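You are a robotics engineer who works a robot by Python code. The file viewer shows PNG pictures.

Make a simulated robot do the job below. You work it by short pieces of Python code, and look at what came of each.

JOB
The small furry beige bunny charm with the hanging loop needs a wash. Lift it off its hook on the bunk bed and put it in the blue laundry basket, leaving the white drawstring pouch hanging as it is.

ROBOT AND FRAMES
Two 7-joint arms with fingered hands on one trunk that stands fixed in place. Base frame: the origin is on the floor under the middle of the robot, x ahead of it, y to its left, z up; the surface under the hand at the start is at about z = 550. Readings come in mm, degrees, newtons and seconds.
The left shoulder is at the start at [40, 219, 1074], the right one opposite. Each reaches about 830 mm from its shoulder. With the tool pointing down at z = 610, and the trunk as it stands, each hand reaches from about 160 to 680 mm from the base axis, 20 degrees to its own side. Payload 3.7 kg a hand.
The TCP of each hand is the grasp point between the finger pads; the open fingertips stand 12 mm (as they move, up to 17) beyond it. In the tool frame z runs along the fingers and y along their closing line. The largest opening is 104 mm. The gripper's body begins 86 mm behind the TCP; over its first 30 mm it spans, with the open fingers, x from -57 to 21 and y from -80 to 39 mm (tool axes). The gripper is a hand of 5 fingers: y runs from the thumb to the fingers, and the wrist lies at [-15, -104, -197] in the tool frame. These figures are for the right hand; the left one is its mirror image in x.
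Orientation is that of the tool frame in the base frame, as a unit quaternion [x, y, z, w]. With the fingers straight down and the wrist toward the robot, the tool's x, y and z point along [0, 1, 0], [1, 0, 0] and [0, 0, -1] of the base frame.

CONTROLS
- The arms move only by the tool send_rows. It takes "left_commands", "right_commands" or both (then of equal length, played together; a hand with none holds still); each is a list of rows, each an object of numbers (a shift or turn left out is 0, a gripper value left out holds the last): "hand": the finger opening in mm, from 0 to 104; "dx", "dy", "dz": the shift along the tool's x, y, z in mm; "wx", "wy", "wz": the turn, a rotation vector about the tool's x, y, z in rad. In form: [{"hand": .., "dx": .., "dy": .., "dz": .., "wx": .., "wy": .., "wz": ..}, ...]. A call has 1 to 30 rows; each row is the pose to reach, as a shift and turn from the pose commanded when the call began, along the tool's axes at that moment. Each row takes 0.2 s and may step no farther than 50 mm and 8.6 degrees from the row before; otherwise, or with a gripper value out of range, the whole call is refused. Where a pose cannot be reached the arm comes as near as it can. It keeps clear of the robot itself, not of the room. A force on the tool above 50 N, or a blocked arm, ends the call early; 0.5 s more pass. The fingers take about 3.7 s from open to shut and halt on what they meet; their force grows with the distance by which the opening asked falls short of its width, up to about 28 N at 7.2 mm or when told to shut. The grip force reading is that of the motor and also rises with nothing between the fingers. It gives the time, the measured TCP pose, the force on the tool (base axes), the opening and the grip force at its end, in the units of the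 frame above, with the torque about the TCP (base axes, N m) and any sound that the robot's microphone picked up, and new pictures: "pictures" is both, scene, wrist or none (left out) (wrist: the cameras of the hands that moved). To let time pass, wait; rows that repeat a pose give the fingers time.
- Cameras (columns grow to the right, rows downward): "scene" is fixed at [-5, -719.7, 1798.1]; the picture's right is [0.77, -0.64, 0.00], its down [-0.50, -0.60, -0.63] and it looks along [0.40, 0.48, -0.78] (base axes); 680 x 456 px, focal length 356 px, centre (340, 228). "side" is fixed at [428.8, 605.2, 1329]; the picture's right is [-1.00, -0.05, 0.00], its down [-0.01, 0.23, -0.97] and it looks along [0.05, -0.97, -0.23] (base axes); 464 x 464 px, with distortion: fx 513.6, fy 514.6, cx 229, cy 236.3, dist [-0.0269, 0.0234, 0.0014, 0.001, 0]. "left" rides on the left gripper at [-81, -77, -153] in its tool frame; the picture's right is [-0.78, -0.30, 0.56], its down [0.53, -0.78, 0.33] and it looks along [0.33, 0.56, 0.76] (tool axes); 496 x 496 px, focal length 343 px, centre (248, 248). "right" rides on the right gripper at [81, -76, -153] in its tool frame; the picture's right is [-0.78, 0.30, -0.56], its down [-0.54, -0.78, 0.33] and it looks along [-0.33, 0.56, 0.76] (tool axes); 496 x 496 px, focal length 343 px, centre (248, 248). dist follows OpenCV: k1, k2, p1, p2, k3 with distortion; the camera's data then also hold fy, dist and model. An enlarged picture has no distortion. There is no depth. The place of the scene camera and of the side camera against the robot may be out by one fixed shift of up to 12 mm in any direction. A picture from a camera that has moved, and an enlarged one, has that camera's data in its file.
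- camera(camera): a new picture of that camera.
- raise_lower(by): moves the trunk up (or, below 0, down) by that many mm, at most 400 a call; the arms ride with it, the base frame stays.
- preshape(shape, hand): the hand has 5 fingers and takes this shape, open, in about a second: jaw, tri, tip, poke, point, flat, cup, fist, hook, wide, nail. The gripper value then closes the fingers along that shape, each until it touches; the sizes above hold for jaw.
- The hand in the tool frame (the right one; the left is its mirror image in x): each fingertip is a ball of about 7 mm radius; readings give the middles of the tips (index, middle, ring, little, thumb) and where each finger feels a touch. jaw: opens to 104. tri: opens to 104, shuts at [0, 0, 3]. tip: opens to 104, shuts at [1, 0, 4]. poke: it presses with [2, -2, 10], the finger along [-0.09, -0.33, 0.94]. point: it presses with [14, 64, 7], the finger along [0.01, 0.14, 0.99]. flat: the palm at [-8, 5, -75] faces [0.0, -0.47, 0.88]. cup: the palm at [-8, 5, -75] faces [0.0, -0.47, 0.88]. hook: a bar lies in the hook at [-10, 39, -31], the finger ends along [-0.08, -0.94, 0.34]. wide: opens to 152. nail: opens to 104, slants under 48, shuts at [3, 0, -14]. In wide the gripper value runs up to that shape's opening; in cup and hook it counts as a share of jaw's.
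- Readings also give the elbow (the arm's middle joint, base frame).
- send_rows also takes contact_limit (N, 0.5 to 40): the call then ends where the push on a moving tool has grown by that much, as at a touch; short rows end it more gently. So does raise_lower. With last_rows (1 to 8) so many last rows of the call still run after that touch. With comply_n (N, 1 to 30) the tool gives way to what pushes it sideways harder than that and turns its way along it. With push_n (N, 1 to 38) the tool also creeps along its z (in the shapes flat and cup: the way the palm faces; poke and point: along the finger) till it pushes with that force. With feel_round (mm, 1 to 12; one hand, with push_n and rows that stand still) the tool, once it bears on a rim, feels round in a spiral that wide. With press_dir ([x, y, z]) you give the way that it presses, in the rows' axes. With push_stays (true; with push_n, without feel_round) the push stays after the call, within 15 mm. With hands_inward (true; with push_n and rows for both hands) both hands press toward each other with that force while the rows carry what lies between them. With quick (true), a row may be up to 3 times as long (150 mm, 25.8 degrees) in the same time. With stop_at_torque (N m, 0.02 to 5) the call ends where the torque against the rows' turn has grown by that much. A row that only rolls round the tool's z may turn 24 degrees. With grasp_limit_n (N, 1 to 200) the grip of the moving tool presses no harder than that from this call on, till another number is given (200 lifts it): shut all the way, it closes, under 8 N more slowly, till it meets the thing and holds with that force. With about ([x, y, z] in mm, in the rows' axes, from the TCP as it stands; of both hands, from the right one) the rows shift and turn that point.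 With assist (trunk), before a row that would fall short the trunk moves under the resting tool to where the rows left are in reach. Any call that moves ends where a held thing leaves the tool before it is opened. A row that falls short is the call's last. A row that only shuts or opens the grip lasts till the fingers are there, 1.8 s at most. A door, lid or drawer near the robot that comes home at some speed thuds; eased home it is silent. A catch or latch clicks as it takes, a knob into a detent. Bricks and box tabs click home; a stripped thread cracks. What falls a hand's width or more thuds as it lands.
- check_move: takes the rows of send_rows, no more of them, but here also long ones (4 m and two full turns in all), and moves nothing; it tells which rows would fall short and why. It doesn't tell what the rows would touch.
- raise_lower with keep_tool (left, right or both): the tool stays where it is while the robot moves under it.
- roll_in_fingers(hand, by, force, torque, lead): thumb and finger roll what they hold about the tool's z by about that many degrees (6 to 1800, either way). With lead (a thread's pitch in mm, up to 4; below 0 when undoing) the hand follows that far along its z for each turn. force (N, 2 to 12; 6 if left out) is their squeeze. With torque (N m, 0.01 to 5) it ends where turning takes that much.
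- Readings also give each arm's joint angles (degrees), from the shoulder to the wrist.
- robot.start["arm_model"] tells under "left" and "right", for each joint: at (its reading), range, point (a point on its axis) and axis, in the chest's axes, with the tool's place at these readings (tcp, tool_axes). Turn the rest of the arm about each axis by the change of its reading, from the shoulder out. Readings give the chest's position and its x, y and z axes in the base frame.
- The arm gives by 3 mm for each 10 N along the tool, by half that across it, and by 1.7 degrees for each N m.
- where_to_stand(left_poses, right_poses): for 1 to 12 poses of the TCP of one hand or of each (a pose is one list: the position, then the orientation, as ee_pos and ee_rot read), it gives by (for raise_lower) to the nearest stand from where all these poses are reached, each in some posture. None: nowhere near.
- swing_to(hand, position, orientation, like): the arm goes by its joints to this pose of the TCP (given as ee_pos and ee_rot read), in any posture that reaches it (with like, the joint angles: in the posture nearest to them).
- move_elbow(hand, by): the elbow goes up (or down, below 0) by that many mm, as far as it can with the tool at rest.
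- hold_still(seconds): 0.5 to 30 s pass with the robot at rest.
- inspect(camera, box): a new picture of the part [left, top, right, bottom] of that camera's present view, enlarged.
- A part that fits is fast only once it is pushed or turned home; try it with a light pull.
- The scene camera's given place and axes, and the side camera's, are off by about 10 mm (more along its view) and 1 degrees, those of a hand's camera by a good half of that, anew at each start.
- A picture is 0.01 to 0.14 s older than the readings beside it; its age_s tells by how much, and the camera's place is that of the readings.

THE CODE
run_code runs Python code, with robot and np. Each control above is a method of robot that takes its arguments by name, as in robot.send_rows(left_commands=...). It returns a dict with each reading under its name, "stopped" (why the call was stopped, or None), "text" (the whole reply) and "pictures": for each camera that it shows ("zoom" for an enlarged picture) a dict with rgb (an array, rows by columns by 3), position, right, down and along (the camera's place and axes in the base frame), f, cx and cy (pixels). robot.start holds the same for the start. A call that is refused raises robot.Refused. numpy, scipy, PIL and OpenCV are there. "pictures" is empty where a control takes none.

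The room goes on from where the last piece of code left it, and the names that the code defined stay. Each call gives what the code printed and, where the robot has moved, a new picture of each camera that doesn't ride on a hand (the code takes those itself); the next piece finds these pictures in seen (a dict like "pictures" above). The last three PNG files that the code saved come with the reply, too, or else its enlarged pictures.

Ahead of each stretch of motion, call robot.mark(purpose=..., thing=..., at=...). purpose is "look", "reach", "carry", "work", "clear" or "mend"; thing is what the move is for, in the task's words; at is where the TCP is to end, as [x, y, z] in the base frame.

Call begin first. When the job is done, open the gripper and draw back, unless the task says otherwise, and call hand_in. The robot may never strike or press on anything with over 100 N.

Request:
begin()

```text
The code runs in /workdir/runs/start0.
time: 0.0
left_ee_pos: [424.9, 13.4, 1231.4]
left_ee_rot: [0.707, 0.707, 0.001, -0.001]
left_ft_force: [0.0, 0.1, 0.3]
left_wrist_torque: [-0.01, 0.0, 0.01]
left_opening: 103.7
left_gripper_force: 0.0
left_shape: jaw
left_fingertips: [[-5.6, 58.1, 2.3], [11.7, 59.0, 3.3], [27.4, 60.2, -0.2], [42.5, 56.7, -18.9], [-0.3, -58.7, 1.9]]
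left_joint angles: [129.1, 13.9, -71.0, 80.7, -91.1, 109.5, -113.0]
left_elbow: [277.7, 277.9, 1276.5]
right_ee_pos: [319.3, -367.2, 1220.5]
right_ee_rot: [0.707, 0.707, 0.0, 0.0]
right_ft_force: [-0.3, 1.4, 0.2]
right_wrist_torque: [-0.01, 0.0, -0.04]
right_opening: 103.7
right_gripper_force: 0.0
right_shape: jaw
right_fingertips: [[6.0, 58.0, 3.3], [-11.6, 58.7, 4.5], [-28.6, 59.3, 0.4], [-43.3, 56.7, -19.0], [0.1, -59.6, 1.3]]
right_joint angles: [19.5, 123.0, 26.0, 101.1, 121.7, -88.8, 23.4]
right_elbow: [-2.9, -481.6, 1247.2]
trunk travel left (down, up): [-312.0, 160.0]
chest position: [0.1, -1.9, 1073.0]
chest axes: [[1.0, 0.0, -0.0004], [0.0, 1.0, 0.0016], [0.0004, -0.0016, 1.0]]
at 0 s; pictures: scene, side
```

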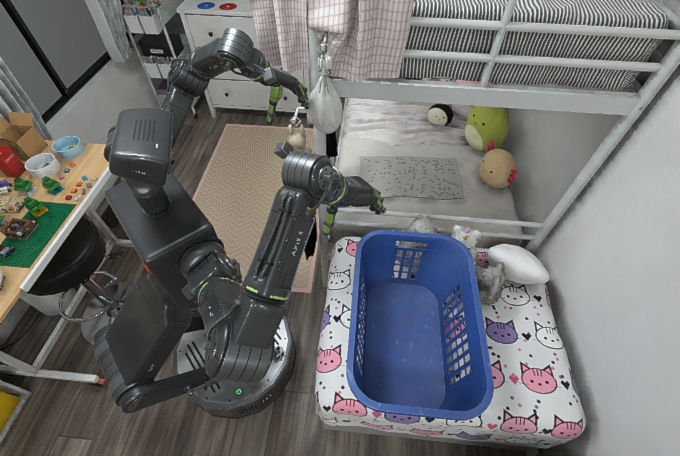

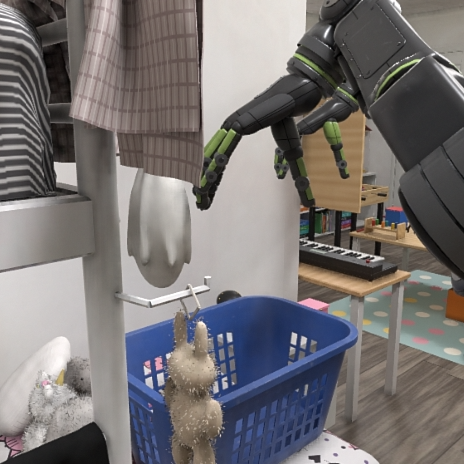

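```python
from PIL import Image
print(robot.start.keys())
for k,v in robot.start['pictures'].items():
    print(k,{a:b for a,b in v.items() if a!='rgb'})
print(robot.start['arm_model'])
z1=robot.inspect(camera='scene',box=[265,60,365,160])
z2=robot.inspect(camera='side',box=[100,250,260,410])
z3=robot.inspect(camera='side',box=[60,244,280,464])
for i,z in enumerate([z1,z2,z3]):
    p=z['pictures']['zoom']; print({a:b for a,b in p.items() if a!='rgb'},p['rgb'].shape)
    Image.fromarray(p['rgb']).save(f'z{i}.png')
```

```text
dict_keys(['stopped', 'text', 'time', 'left_ee_pos', 'left_ee_rot', 'left_ft_force', 'left_wrist_torque', 'left_opening', 'left_gripper_force', 'left_shape', 'left_fingertips', 'left_joint angles', 'left_elbow', 'right_ee_pos', 'right_ee_rot', 'right_ft_force', 'right_wrist_torque', 'right_opening', 'right_gripper_force', 'right_shape', 'right_fingertips', 'right_joint angles', 'right_elbow', 'trunk travel left (down, up)', 'chest position', 'chest axes', 'pictures', 'arm_model'])
scene {'position': array([  -5. , -719.7, 1798.1]), 'right': array([ 0.7713, -0.6364,  0.    ]), 'down': array([-0.4952, -0.6001, -0.6282]), 'along': array([ 0.3998,  0.4846, -0.778 ]), 'f': 356.0, 'cx': 340.0, 'cy': 228.0, 'age_s': 0.065}
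right {'position': array([ 243.2, -287. , 1375.5]), 'right': array([ 0.2964, -0.7768,  0.5557]), 'down': array([-0.7772, -0.5344, -0.3324]), 'along': array([ 0.5551, -0.3333, -0.7621]), 'f': 343.2, 'cx': 248.0, 'cy': 248.0, 'age_s': 0.023}
left {'position': array([ 348.8,  -67.5, 1385.4]), 'right': array([-0.2965, -0.7756, -0.5572]), 'down': array([-0.7769,  0.5351, -0.3316]), 'along': array([ 0.5554,  0.3346, -0.7613]), 'f': 343.2, 'cx': 248.0, 'cy': 248.0, 'age_s': 0.016}
side {'position': array([ 428.8,  605.2, 1329. ]), 'right': array([-0.9986, -0.052 ,  0.    ]), 'down': array([-0.0118,  0.2265, -0.9739]), 'along': array([ 0.0506, -0.9726, -0.2268]), 'f': 513.6, 'cx': 229.0, 'cy': 236.3, 'fy': 514.6, 'dist': array([-0.0269,  0.0234,  0.0014,  0.001 ,  0.    ]), 'model': 'radial', 'age_s': 0.082}
{'left': {'at': [129.12, 13.85, -71.04, 80.67, -91.12, 109.52, -113.02], 'range': [[-66.0, 170.0], [-23.0, 147.0], [-147.0, 147.0], [2.0, 144.0], [-164.0, 164.0], [-115.0, 115.0], [-172.0, 172.0]], 'point': [[39.6, 152.3, 0.4], [39.6, 220.9, 0.3], [111.2, 243.7, 58.5], [277.8, 278.8, 202.5], [301.5, 205.3, 259.2], [320.0, 32.8, 356.9], [353.1, 32.7, 313.0]], 'axis': [[0.0, -1.0, 0.0016], [-0.6313, 0.0012, 0.7756], [-0.753, -0.2404, -0.6125], [0.6573, -0.3166, -0.6839], [-0.0929, 0.8665, -0.4904], [0.7349, 0.392, 0.5534], [-0.6022, 0.0018, 0.7984]], 'slides': [False, False, False, False, False, False, False], 'tcp': [424.5, 17.3, 159.7], 'tool_axes': [[0.0002, 1.0, -0.0021], [1.0, -0.0002, 0.0004], [0.0004, -0.0021, -1.0]]}, 'right': {'at': [19.5, 123.0, 26.04, 101.15, 121.67, -88.81, 23.36], 'range': [[-66.0, 170.0], [-23.0, 147.0], [-147.0, 147.0], [2.0, 144.0], [-164.0, 164.0], [-115.0, 115.0], [-172.0, 172.0]], 'point': [[39.6, -148.9, 0.8], [39.6, -217.4, 1.0], [22.3, -297.2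, 49.9], [-3.7, -478.4, 177.1], [65.4, -456.7, 239.9], [213.8, -377.5, 346.4], [246.9, -377.6, 302.5]], 'axis': [[0.0, -1.0, 0.0016], [-0.9425, -0.0005, -0.3342], [-0.182, -0.8379, 0.5146], [-0.6656, 0.4902, 0.5627], [0.7453, 0.3976, 0.5352], [0.3167, -0.9175, 0.2407], [0.6021, -0.0016, -0.7984]], 'slides': [False, False, False, False, False, False, False], 'tcp': [318.3, -362.9, 149.2], 'tool_axes': [[0.0, 1.0, -0.0021], [1.0, 0.0, 0.0003], [0.0003, -0.0021, -1.0]]}}
{'position': array([  -5. , -719.7, 1798.1]), 'right': array([ 0.7713, -0.6364,  0.    ]), 'down': array([-0.4952, -0.6001, -0.6282]), 'along': array([ 0.3998,  0.4846, -0.778 ]), 'f': 1623.2, 'cx': 454.0, 'cy': 766.1, 'age_s': 0.065} (456, 680, 3)
{'position': array([ 428.8,  605.2, 1329. ]), 'right': array([-0.9986, -0.052 ,  0.    ]), 'down': array([-0.0118,  0.2265, -0.9739]), 'along': array([ 0.0506, -0.9726, -0.2268]), 'f': 1483.9, 'cx': 374.3, 'cy': -39.0, 'age_s': 0.082} (464, 464, 3)
{'position': array([ 428.8,  605.2, 1329. ]), 'right': array([-0.9986, -0.052 ,  0.    ]), 'down': array([-0.0118,  0.2265, -0.9739]), 'along': array([ 0.0506, -0.9726, -0.2268]), 'f': 1077.8, 'cx': 356.8, 'cy': -15.6, 'age_s': 0.082} (464, 464, 3)
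at 0 s; pictures: z0.png, z1.png, z2.png
```

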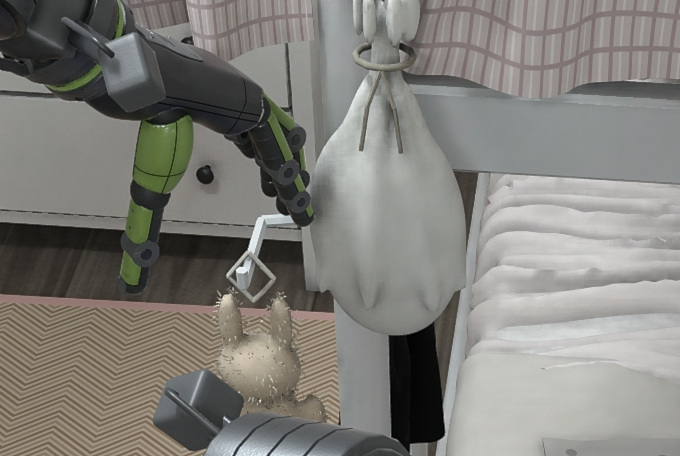

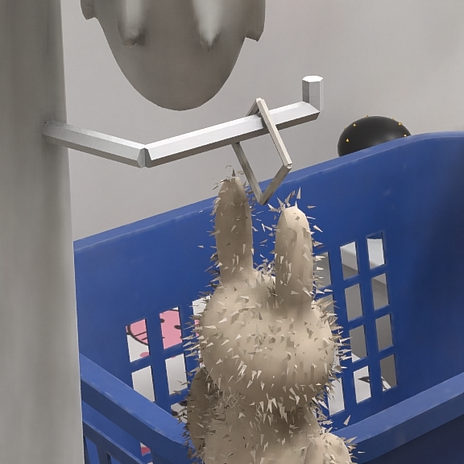

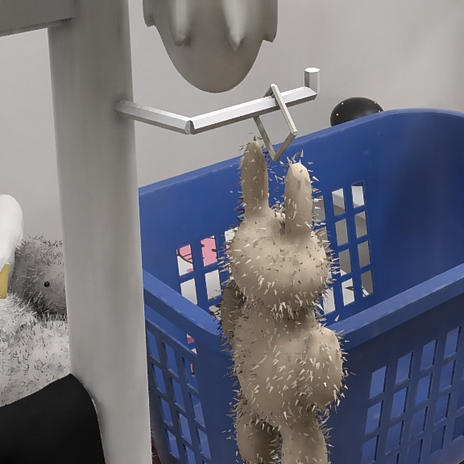

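```python
L=robot.camera(camera='left')['pictures']['left']; R_=robot.camera(camera='right')['pictures']['right']
Image.fromarray(L['rgb']).resize((992,992),Image.LANCZOS).save('l.png')
Image.fromarray(R_['rgb']).resize((992,992),Image.LANCZOS).save('r.png')
S=robot.start['pictures']['scene']
Image.fromarray(S['rgb']).resize((1360,912),Image.LANCZOS).save('s.png')
```

```text
at 0 s; pictures: l.png, r.png, s.png
```

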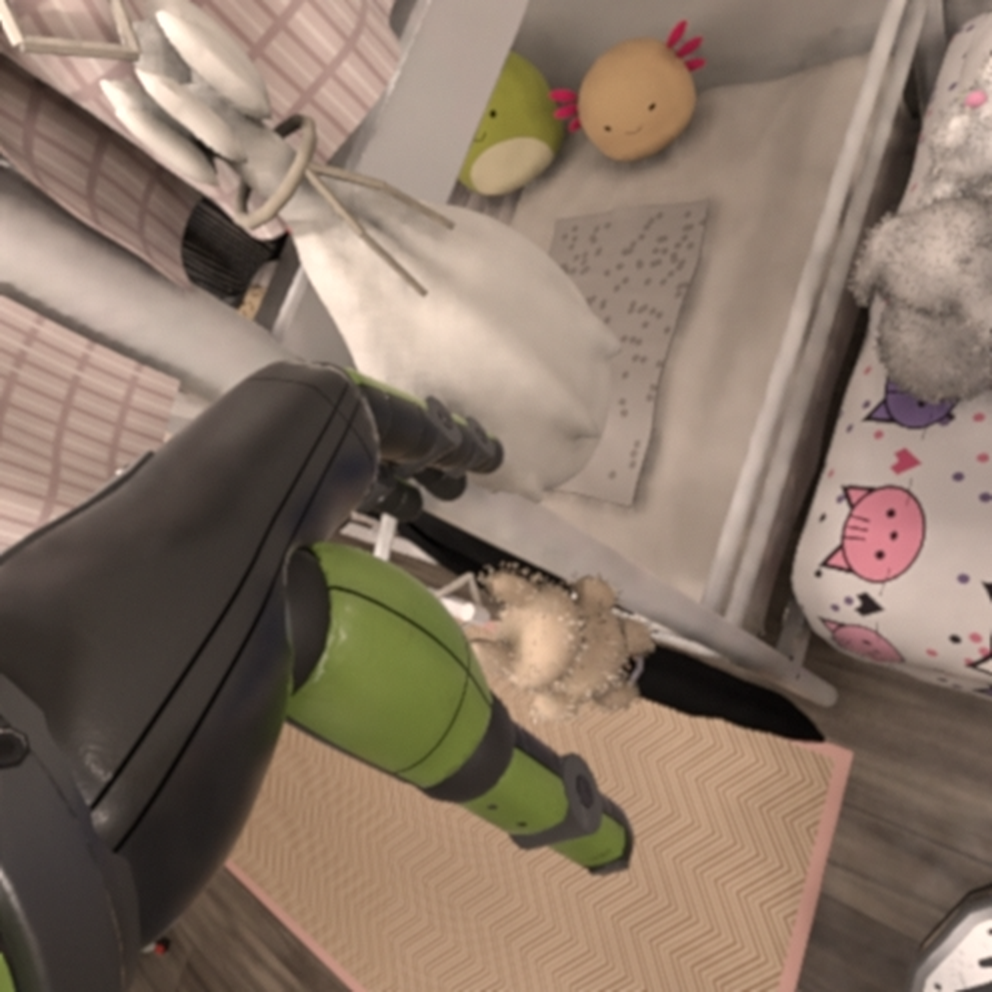

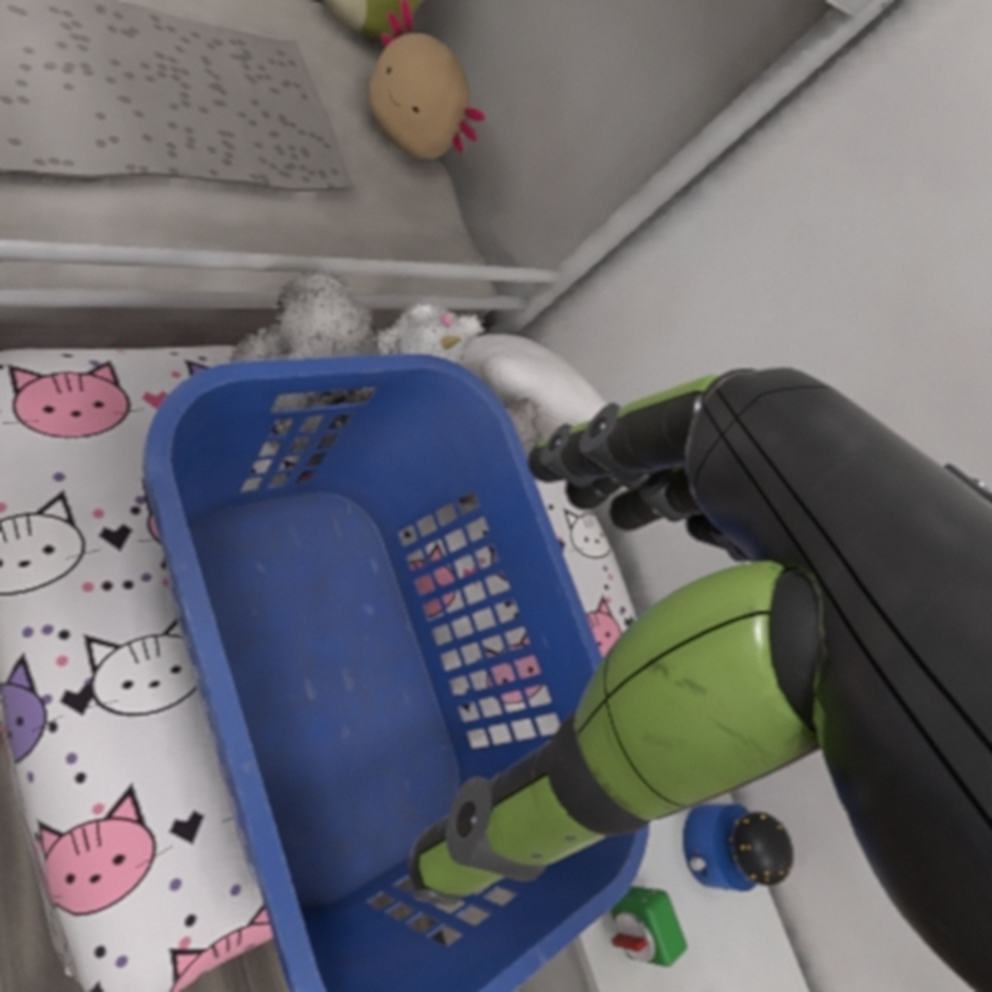

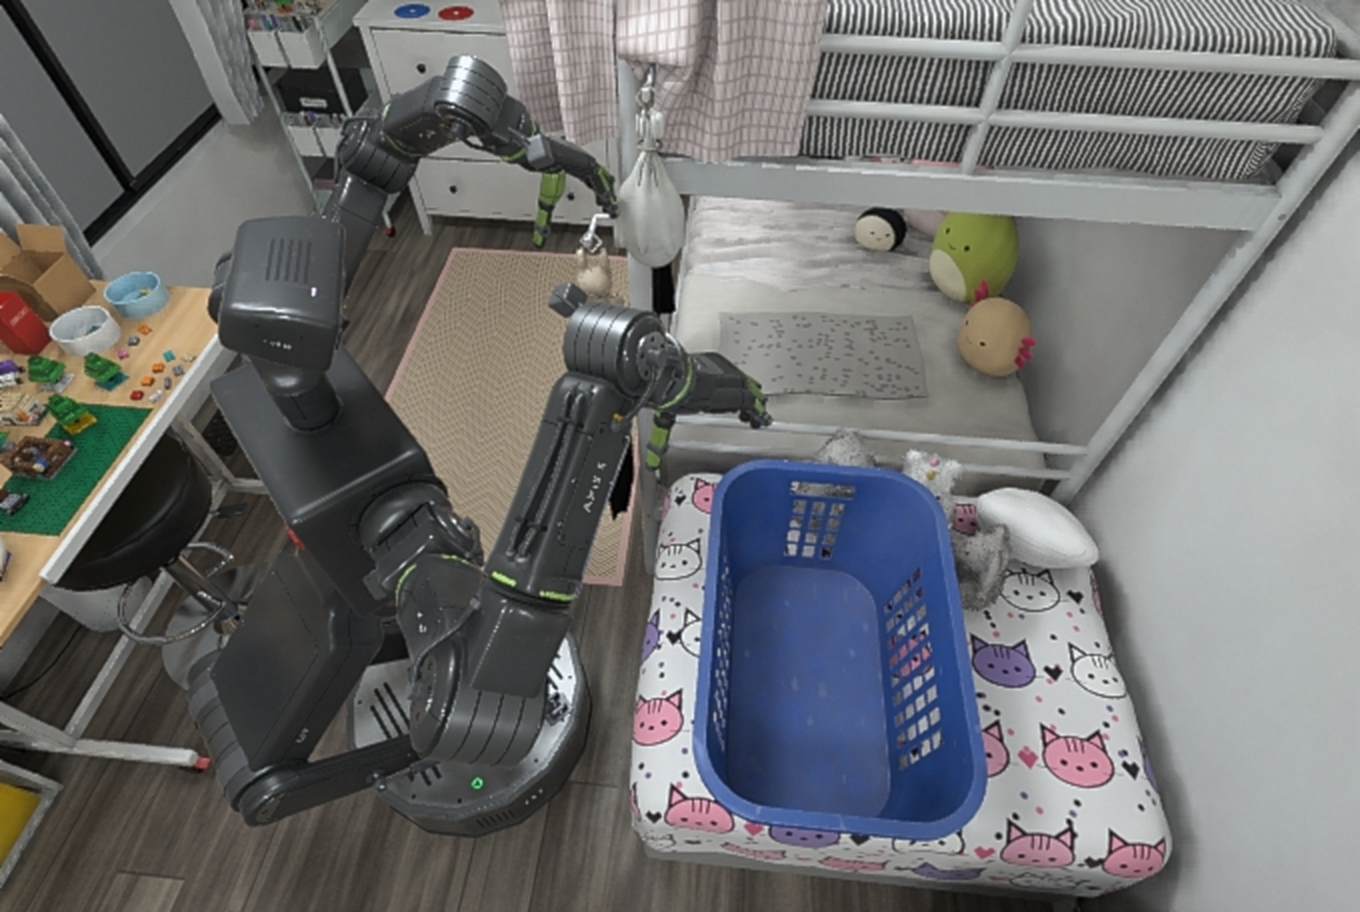

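```python
import cv2
from scipy.spatial.transform import Rotation as Rot
def ray(c,u,v):
    if 'dist' in c:
        K=np.array([[c['f'],0,c['cx']],[0,c['fy'],c['cy']],[0,0,1]])
        x,y=cv2.undistortPoints(np.array([[[u,v]]],float),K,np.array(c['dist']))[0,0]
    else:
        x=(u-c['cx'])/c['f']; y=(v-c['cy'])/c['f']
    d=x*np.array(c['right'])+y*np.array(c['down'])+np.array(c['along'])
    return np.array(c['position'],float),d/np.linalg.norm(d)
def tri(*rs):
    A=np.zeros((3,3));b=np.zeros(3)
    for o,d in rs:
        M=np.eye(3)-np.outer(d,d);A+=M;b+=M@o
    p=np.linalg.solve(A,b)
    return p.round(1),[round(float(np.linalg.norm(np.cross(p-o,d))),1) for o,d in rs]
def proj(c,p):
    q=np.array(p,float)-c['position'];z=q@c['along']
    x=q@c['right']/z;y=q@c['down']/z
    if 'dist' in c:
        K=np.array([[c['f'],0,c['cx']],[0,c['fy'],c['cy']],[0,0,1]])
        return cv2.projectPoints(np.array([[x,y,1.]]),np.zeros(3),np.zeros(3),K,np.array(c['dist']))[0][0,0]
    return np.array([c['cx']+c['f']*x,c['cy']+c['f']*y])
def zoom(cam,box,name,s=2):
    p=dict(robot.inspect(camera=cam,box=box)['pictures']['zoom'])
    h,w=p['rgb'].shape[:2]
    im=Image.fromarray(p['rgb']).resize((w*s,h*s),Image.LANCZOS); im.save(name)
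    p['rgb']=np.array(im);p['f']*=s;p['cx']*=s;p['cy']*=s
    return p
A=zoom('scene',[260,75,336,151],'a.png')
B=zoom('side',[140,260,220,340],'b.png')
C=zoom('left',[170,230,340,400],'c.png')
```

```text
at 0 s; pictures: a.png, b.png, c.png
```

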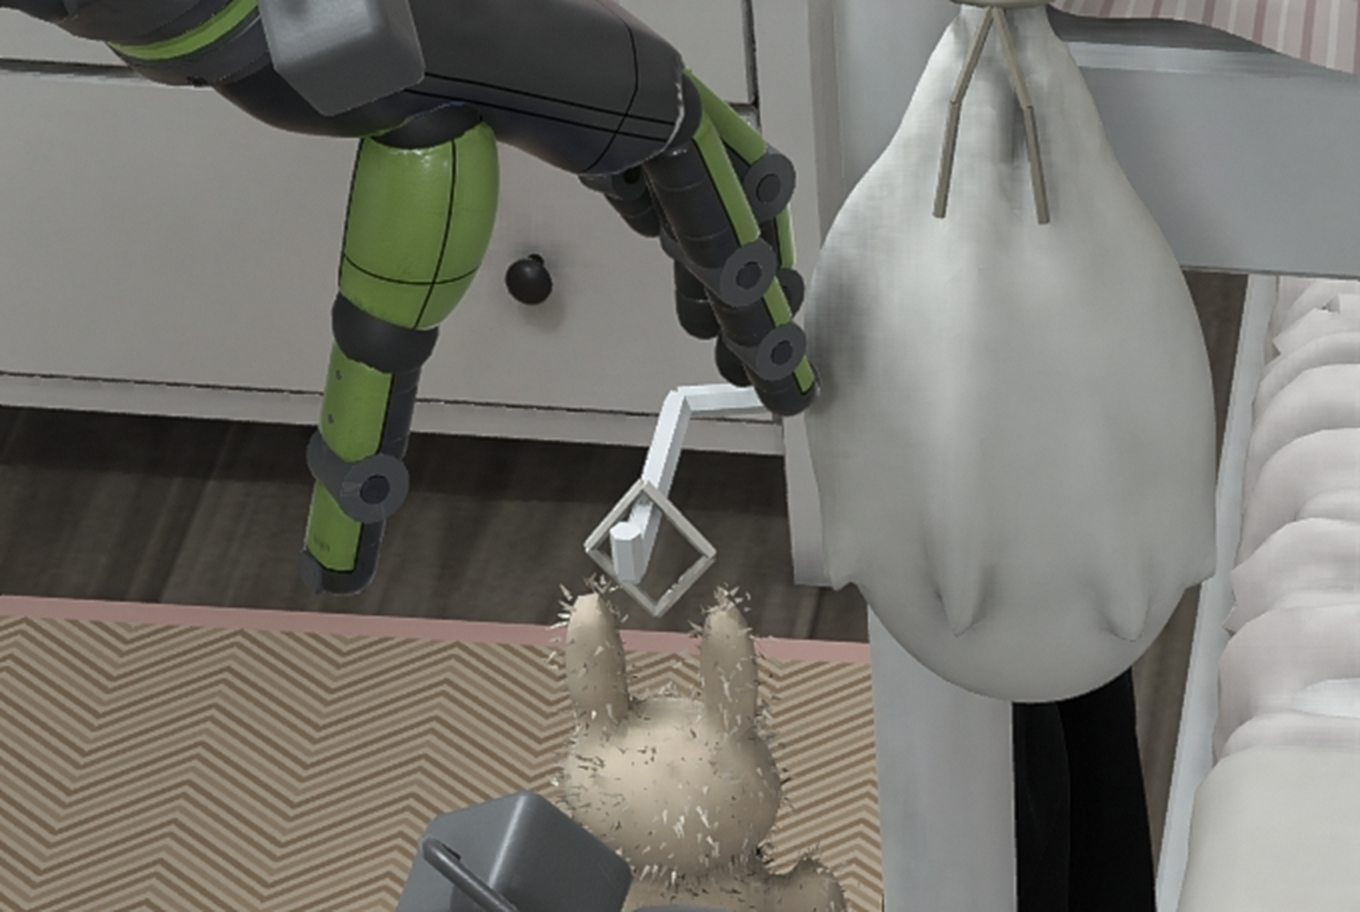

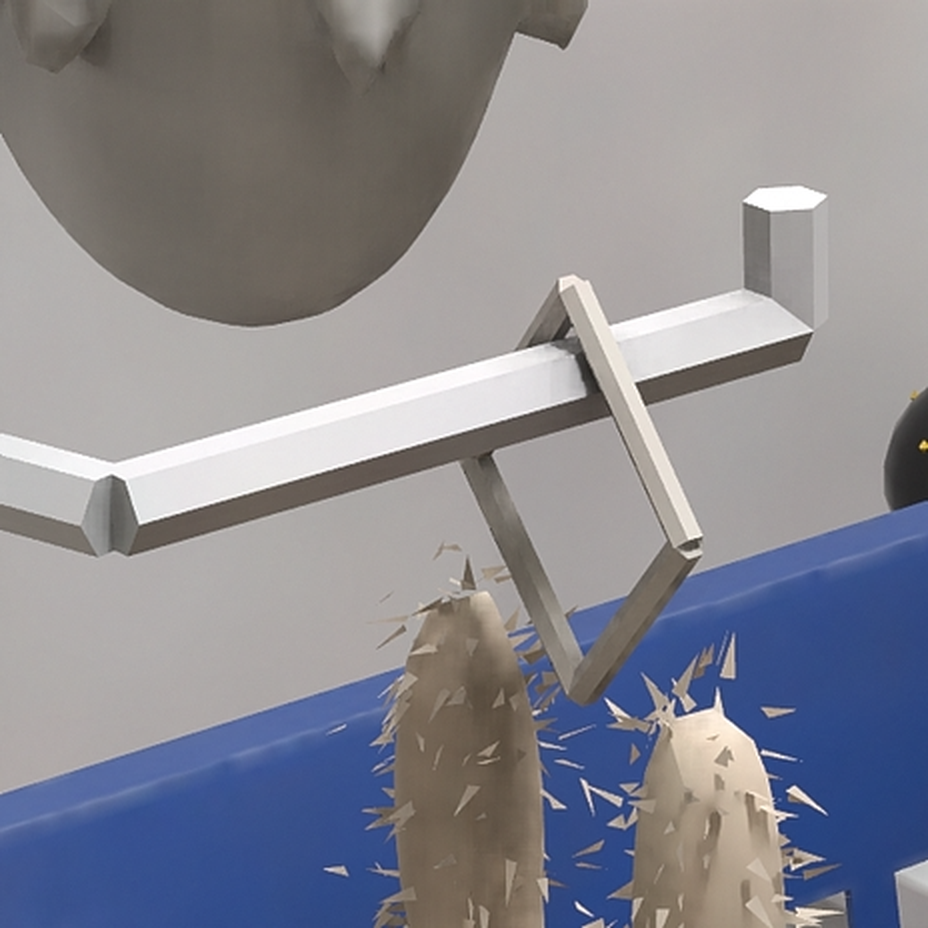

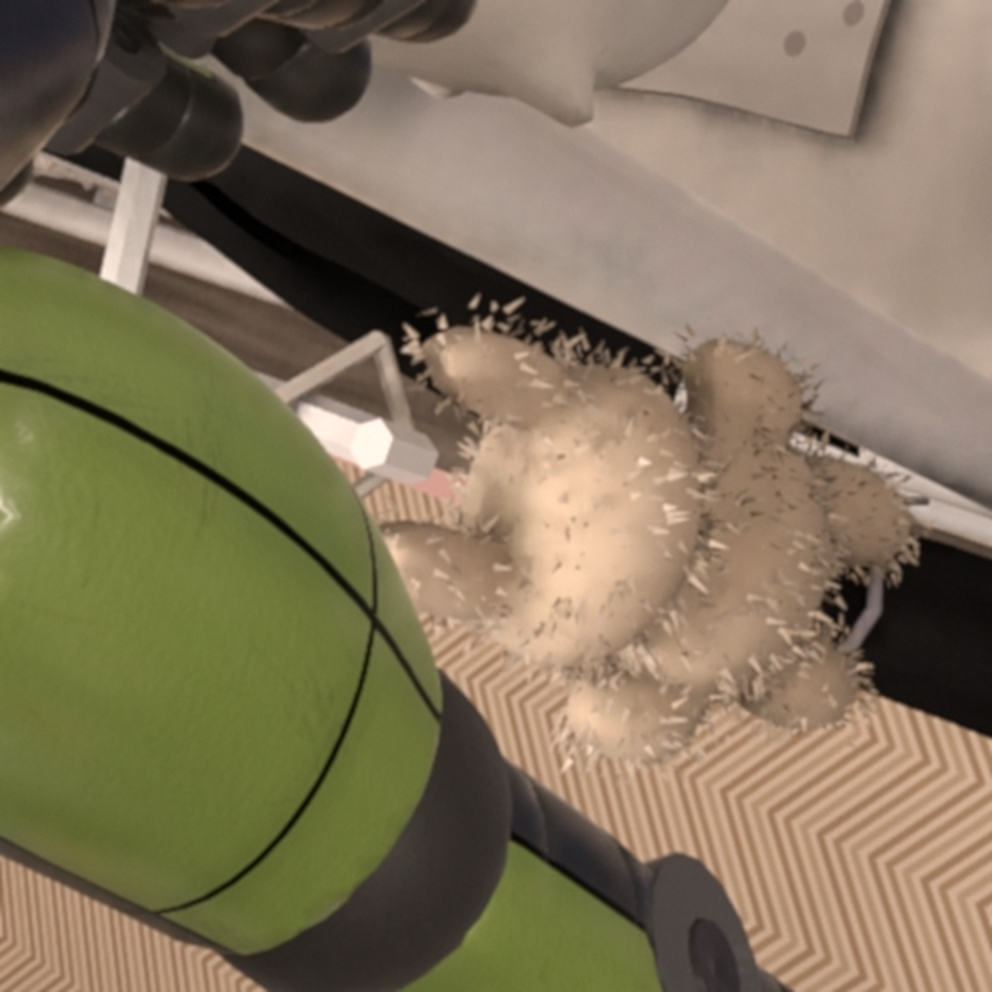

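```python
from PIL import ImageDraw
st=robot.start
pts={'tiptop':((625,530),(785,198),(372,443)),
'tipbase':((629,575),(787,325),None),
'bend':((680,402),(112,512),None),
'looptop':((646,484),(571,283),None),
'loopbot':((657,611),(583,697),None),
'loopL':((588,549),(692,546),None),
'loopR':((713,552),None,(381,337)),
'earL':((592,597),(700,715),None),
'earR':((727,604),(465,597),(440,352))}
for k,(a,b,c) in pts.items():
    rs=[ray(C_,*p) for C_,p in zip((A,B,C),(a,b,c)) if p]
    print(k,tri(*rs), tri(*rs[:2]))
def tips(r,h):
    R=Rot.from_quat(r[h+'_ee_rot']);return R.apply(r[h+'_fingertips'])+r[h+'_ee_pos']
D=zoom('side',[180,100,360,240],'d.png')
E=zoom('scene',[310,180,400,245],'e.png')
def overlay(c,P,name,r=7):
    im=Image.fromarray(c['rgb']);d=ImageDraw.Draw(im)
    for p in P:
        u,v=proj(c,p);z=(np.array(p)-c['position'])@c['along'];rr=abs(r*c['f']/z)
        d.ellipse([u-rr,v-rr,u+rr,v+rr],outline=(255,0,0))
    im.save(name)
T=np.vstack([tips(st,'left'),tips(st,'right')])
overlay(A,T,'a.png');overlay(D,T,'d.png');overlay(E,T,'e.png')
for c in (A,D,E): print([proj(c,p).round() for p in T])
```

```text
tiptop (array([ 476.6,   73.8, 1163.1]), [12.8, 4.6, 11.8]) (array([ 479.3,   90.6, 1165.6]), [1.5, 1.5])
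tipbase (array([ 478.9,   90.1, 1153.1]), [1.1, 1.1]) (array([ 478.9,   90.1, 1153.1]), [1.1, 1.1])
bend (array([ 531.3,  142.6, 1154.4]), [2.2, 2.2]) (array([ 531.3,  142.6, 1154.4]), [2.2, 2.2])
looptop (array([ 496.9,  107.1, 1162.8]), [1.6, 1.6]) (array([ 496.9,  107.1, 1162.8]), [1.6, 1.6])
loopbot (array([ 496.4,  108.2, 1124.2]), [1.7, 1.7]) (array([ 496.4,  108.2, 1124.2]), [1.7, 1.7])
loopL (array([ 484.8,  119.2, 1142.7]), [1.3, 1.3]) (array([ 484.8,  119.2, 1142.7]), [1.3, 1.3])
loopR (array([ 471.6,   39.8, 1188.9]), [2.3, 2.3]) (array([ 471.6,   39.8, 1188.9]), [2.3, 2.3])
earL (array([ 484.4,  120.1, 1127.5]), [1.5, 1.5]) (array([ 484.4,  120.1, 1127.5]), [1.5, 1.5])
earR (array([ 506.6,   78.8, 1124.7]), [13.0, 4.8, 12.5]) (array([ 509.2,   94.1, 1128.1]), [1.9, 1.9])
[array([811., 452.]), array([770., 422.]), array([734., 377.]), array([677., 283.]), array([371., 633.]), array([1550., 1619.]), array([1619., 1678.]), array([1688., 1717.]), array([1747., 1701.]), array([1065., 1959.])]
[array([152., 637.]), array([141., 654.]), array([129., 650.]), array([138., 574.]), array([666., 644.]), array([531., 505.]), array([527., 503.]), array([523., 487.]), array([530., 432.]), array([854., 500.])]
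[array([  33., -944.]), array([ -14., -980.]), array([  -57., -1032.]), array([ -123., -1143.]), array([-481., -733.]), array([898., 420.]), array([978., 488.]), array([1059.,  534.]), array([1128.,  515.]), array([331., 818.])]
at 0 s; pictures: a.png, d.png, e.png
```

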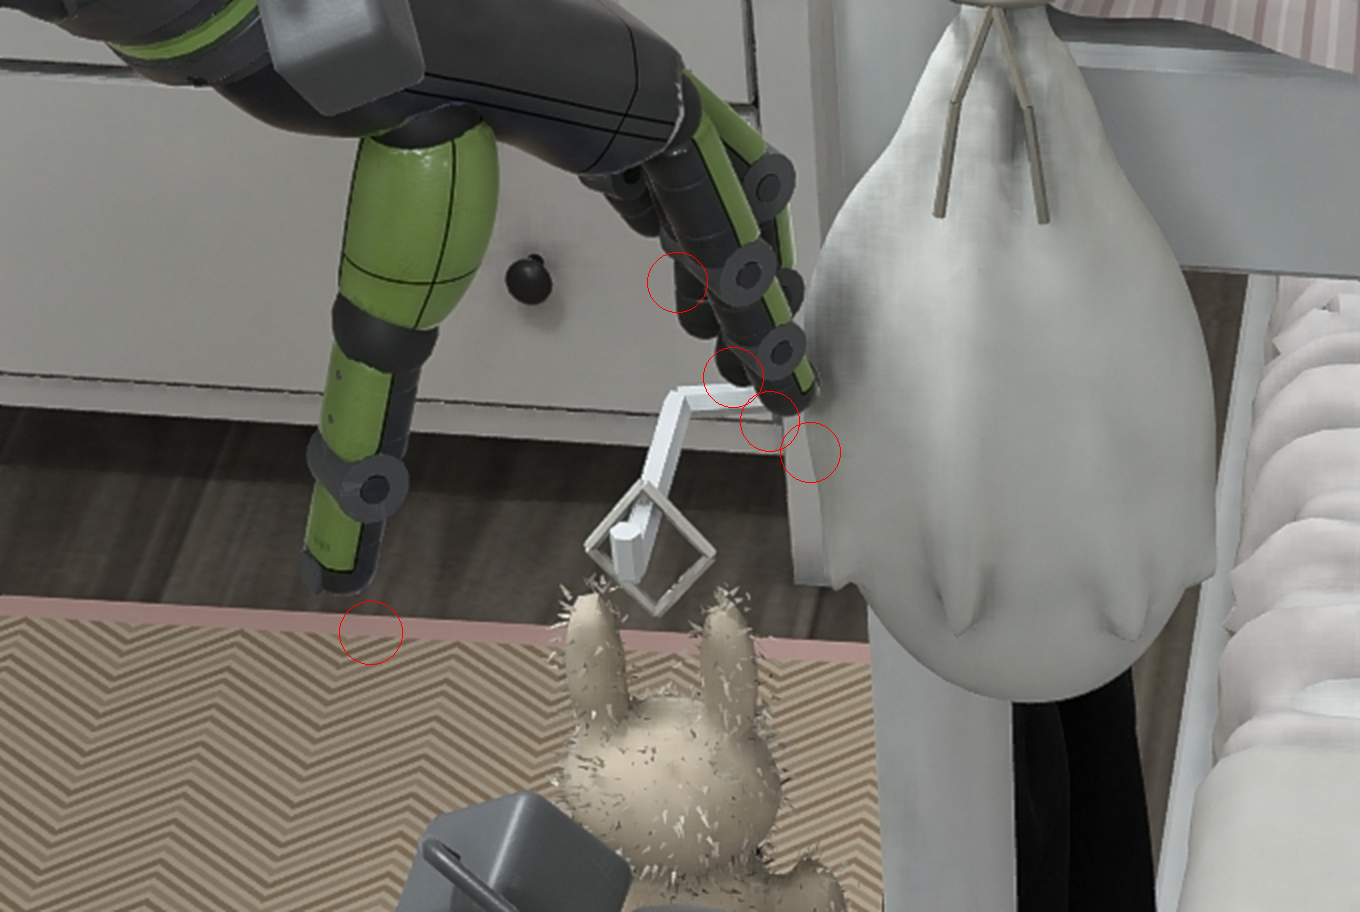

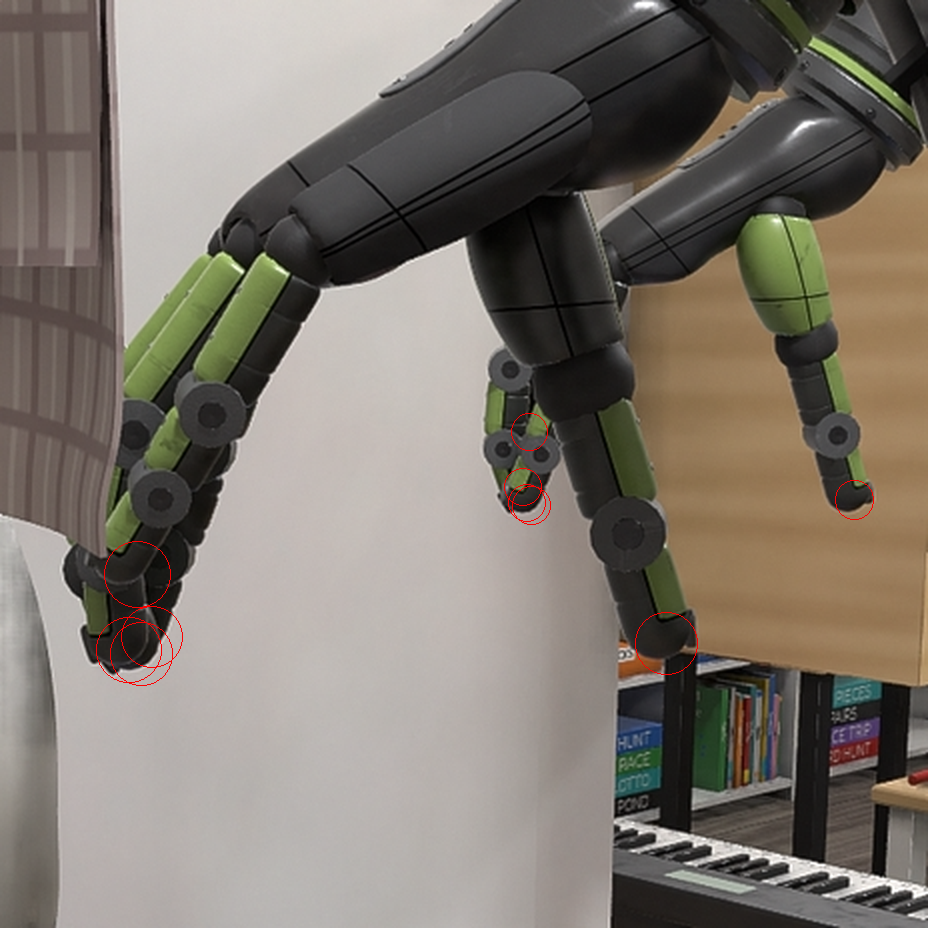

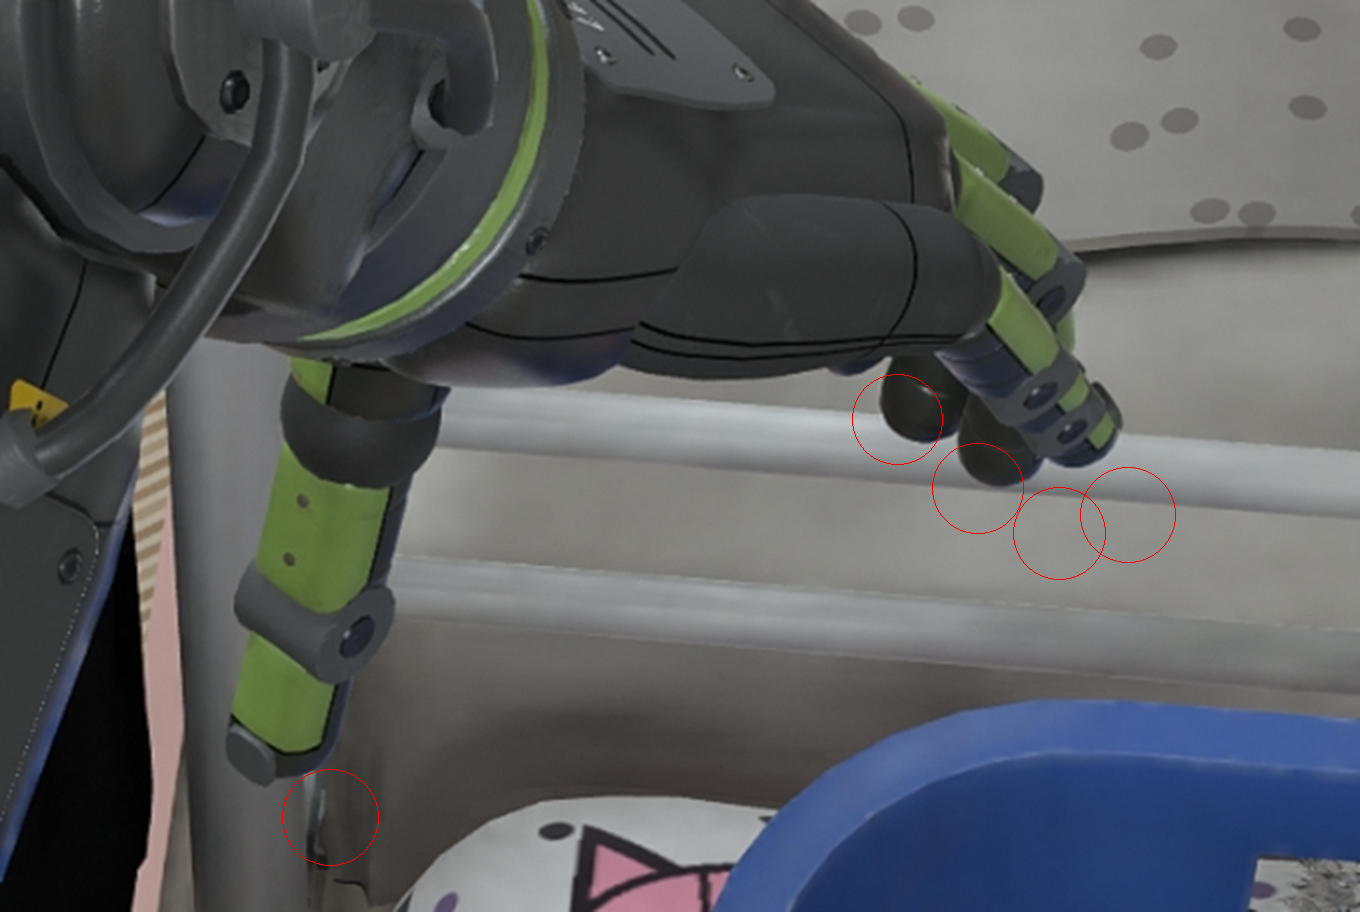

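```python
F=zoom('left',[150,190,410,450],'f.png'); G=zoom('right',[150,200,410,460],'g.png')
overlay(F,T[:5],'f.png');overlay(G,T[5:],'g.png')
print([proj(F,p).round() for p in T[:5]],[proj(G,p).round() for p in T[5:]])
H=zoom('side',[110,284,290,464],'h.png')
```

```text
[array([308., 149.]), array([233., 202.]), array([152., 239.]), array([ 14., 267.]), array([536., 907.])] [array([430., 112.]), array([505., 168.]), array([592., 209.]), array([732., 231.]), array([207., 875.])]
at 0 s; pictures: f.png, g.png, h.png
```

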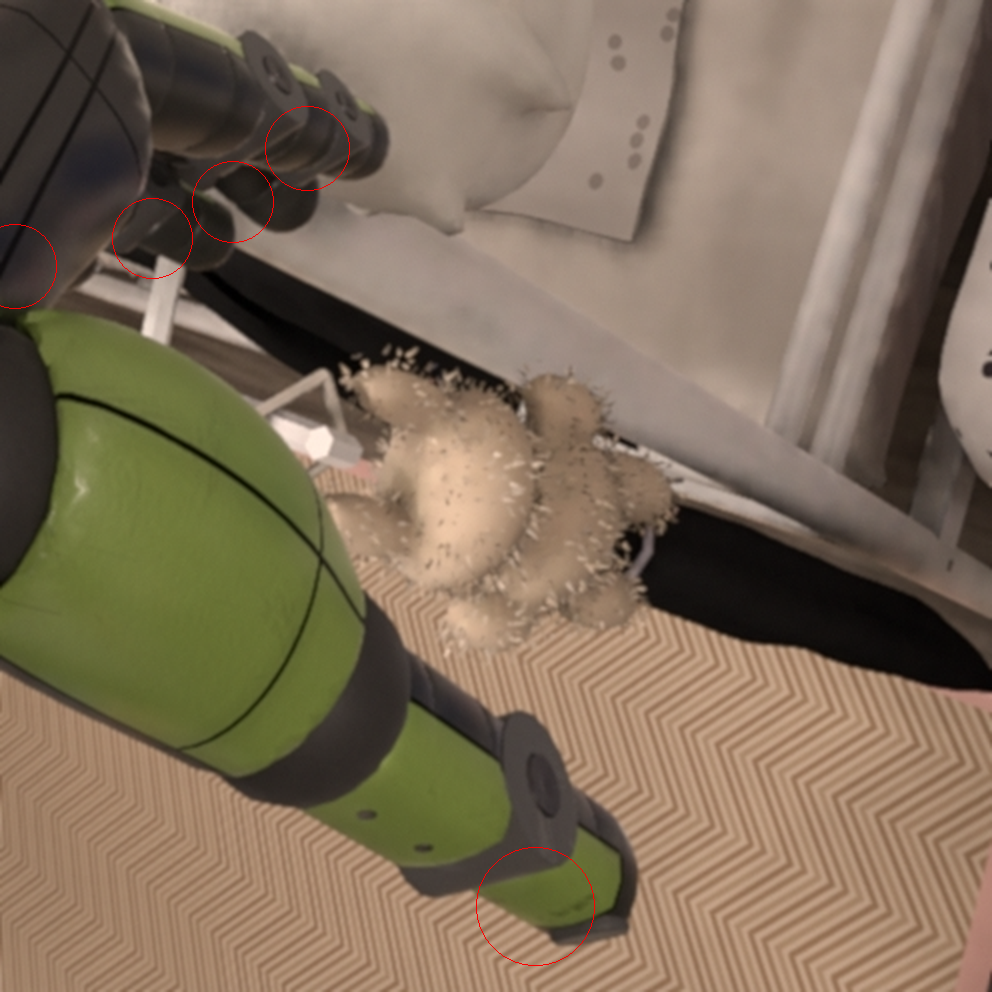

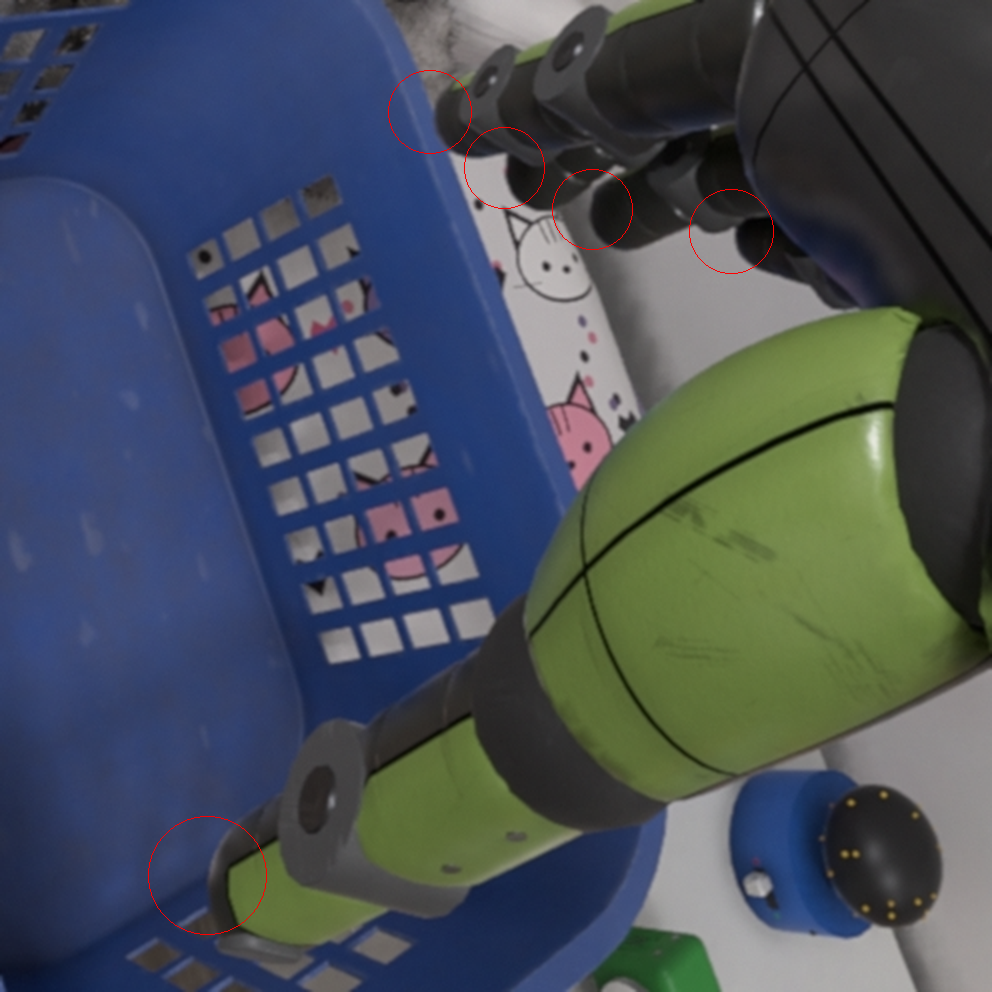

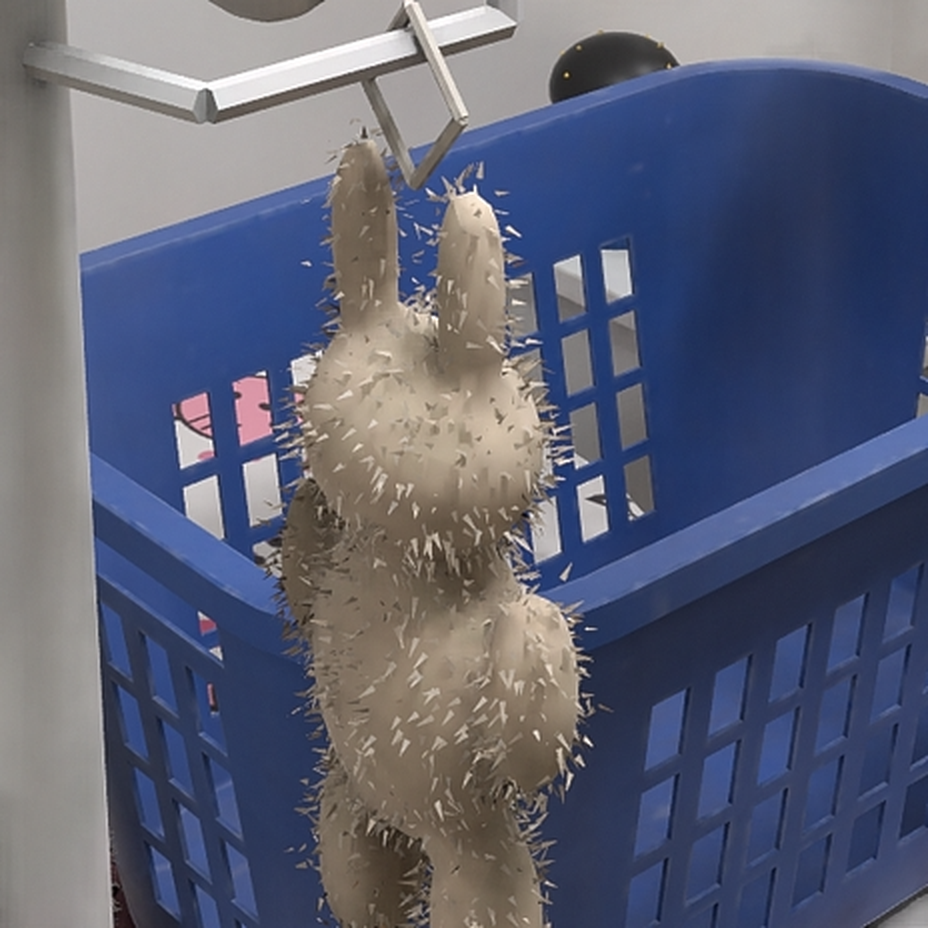

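```python
I=zoom('scene',[340,130,530,260],'i.png')
J=zoom('scene',[310,215,540,430],'j.png')
K=zoom('side',[110,230,370,464],'k.png')
```

```text
at 0 s; pictures: i.png, j.png, k.png
```

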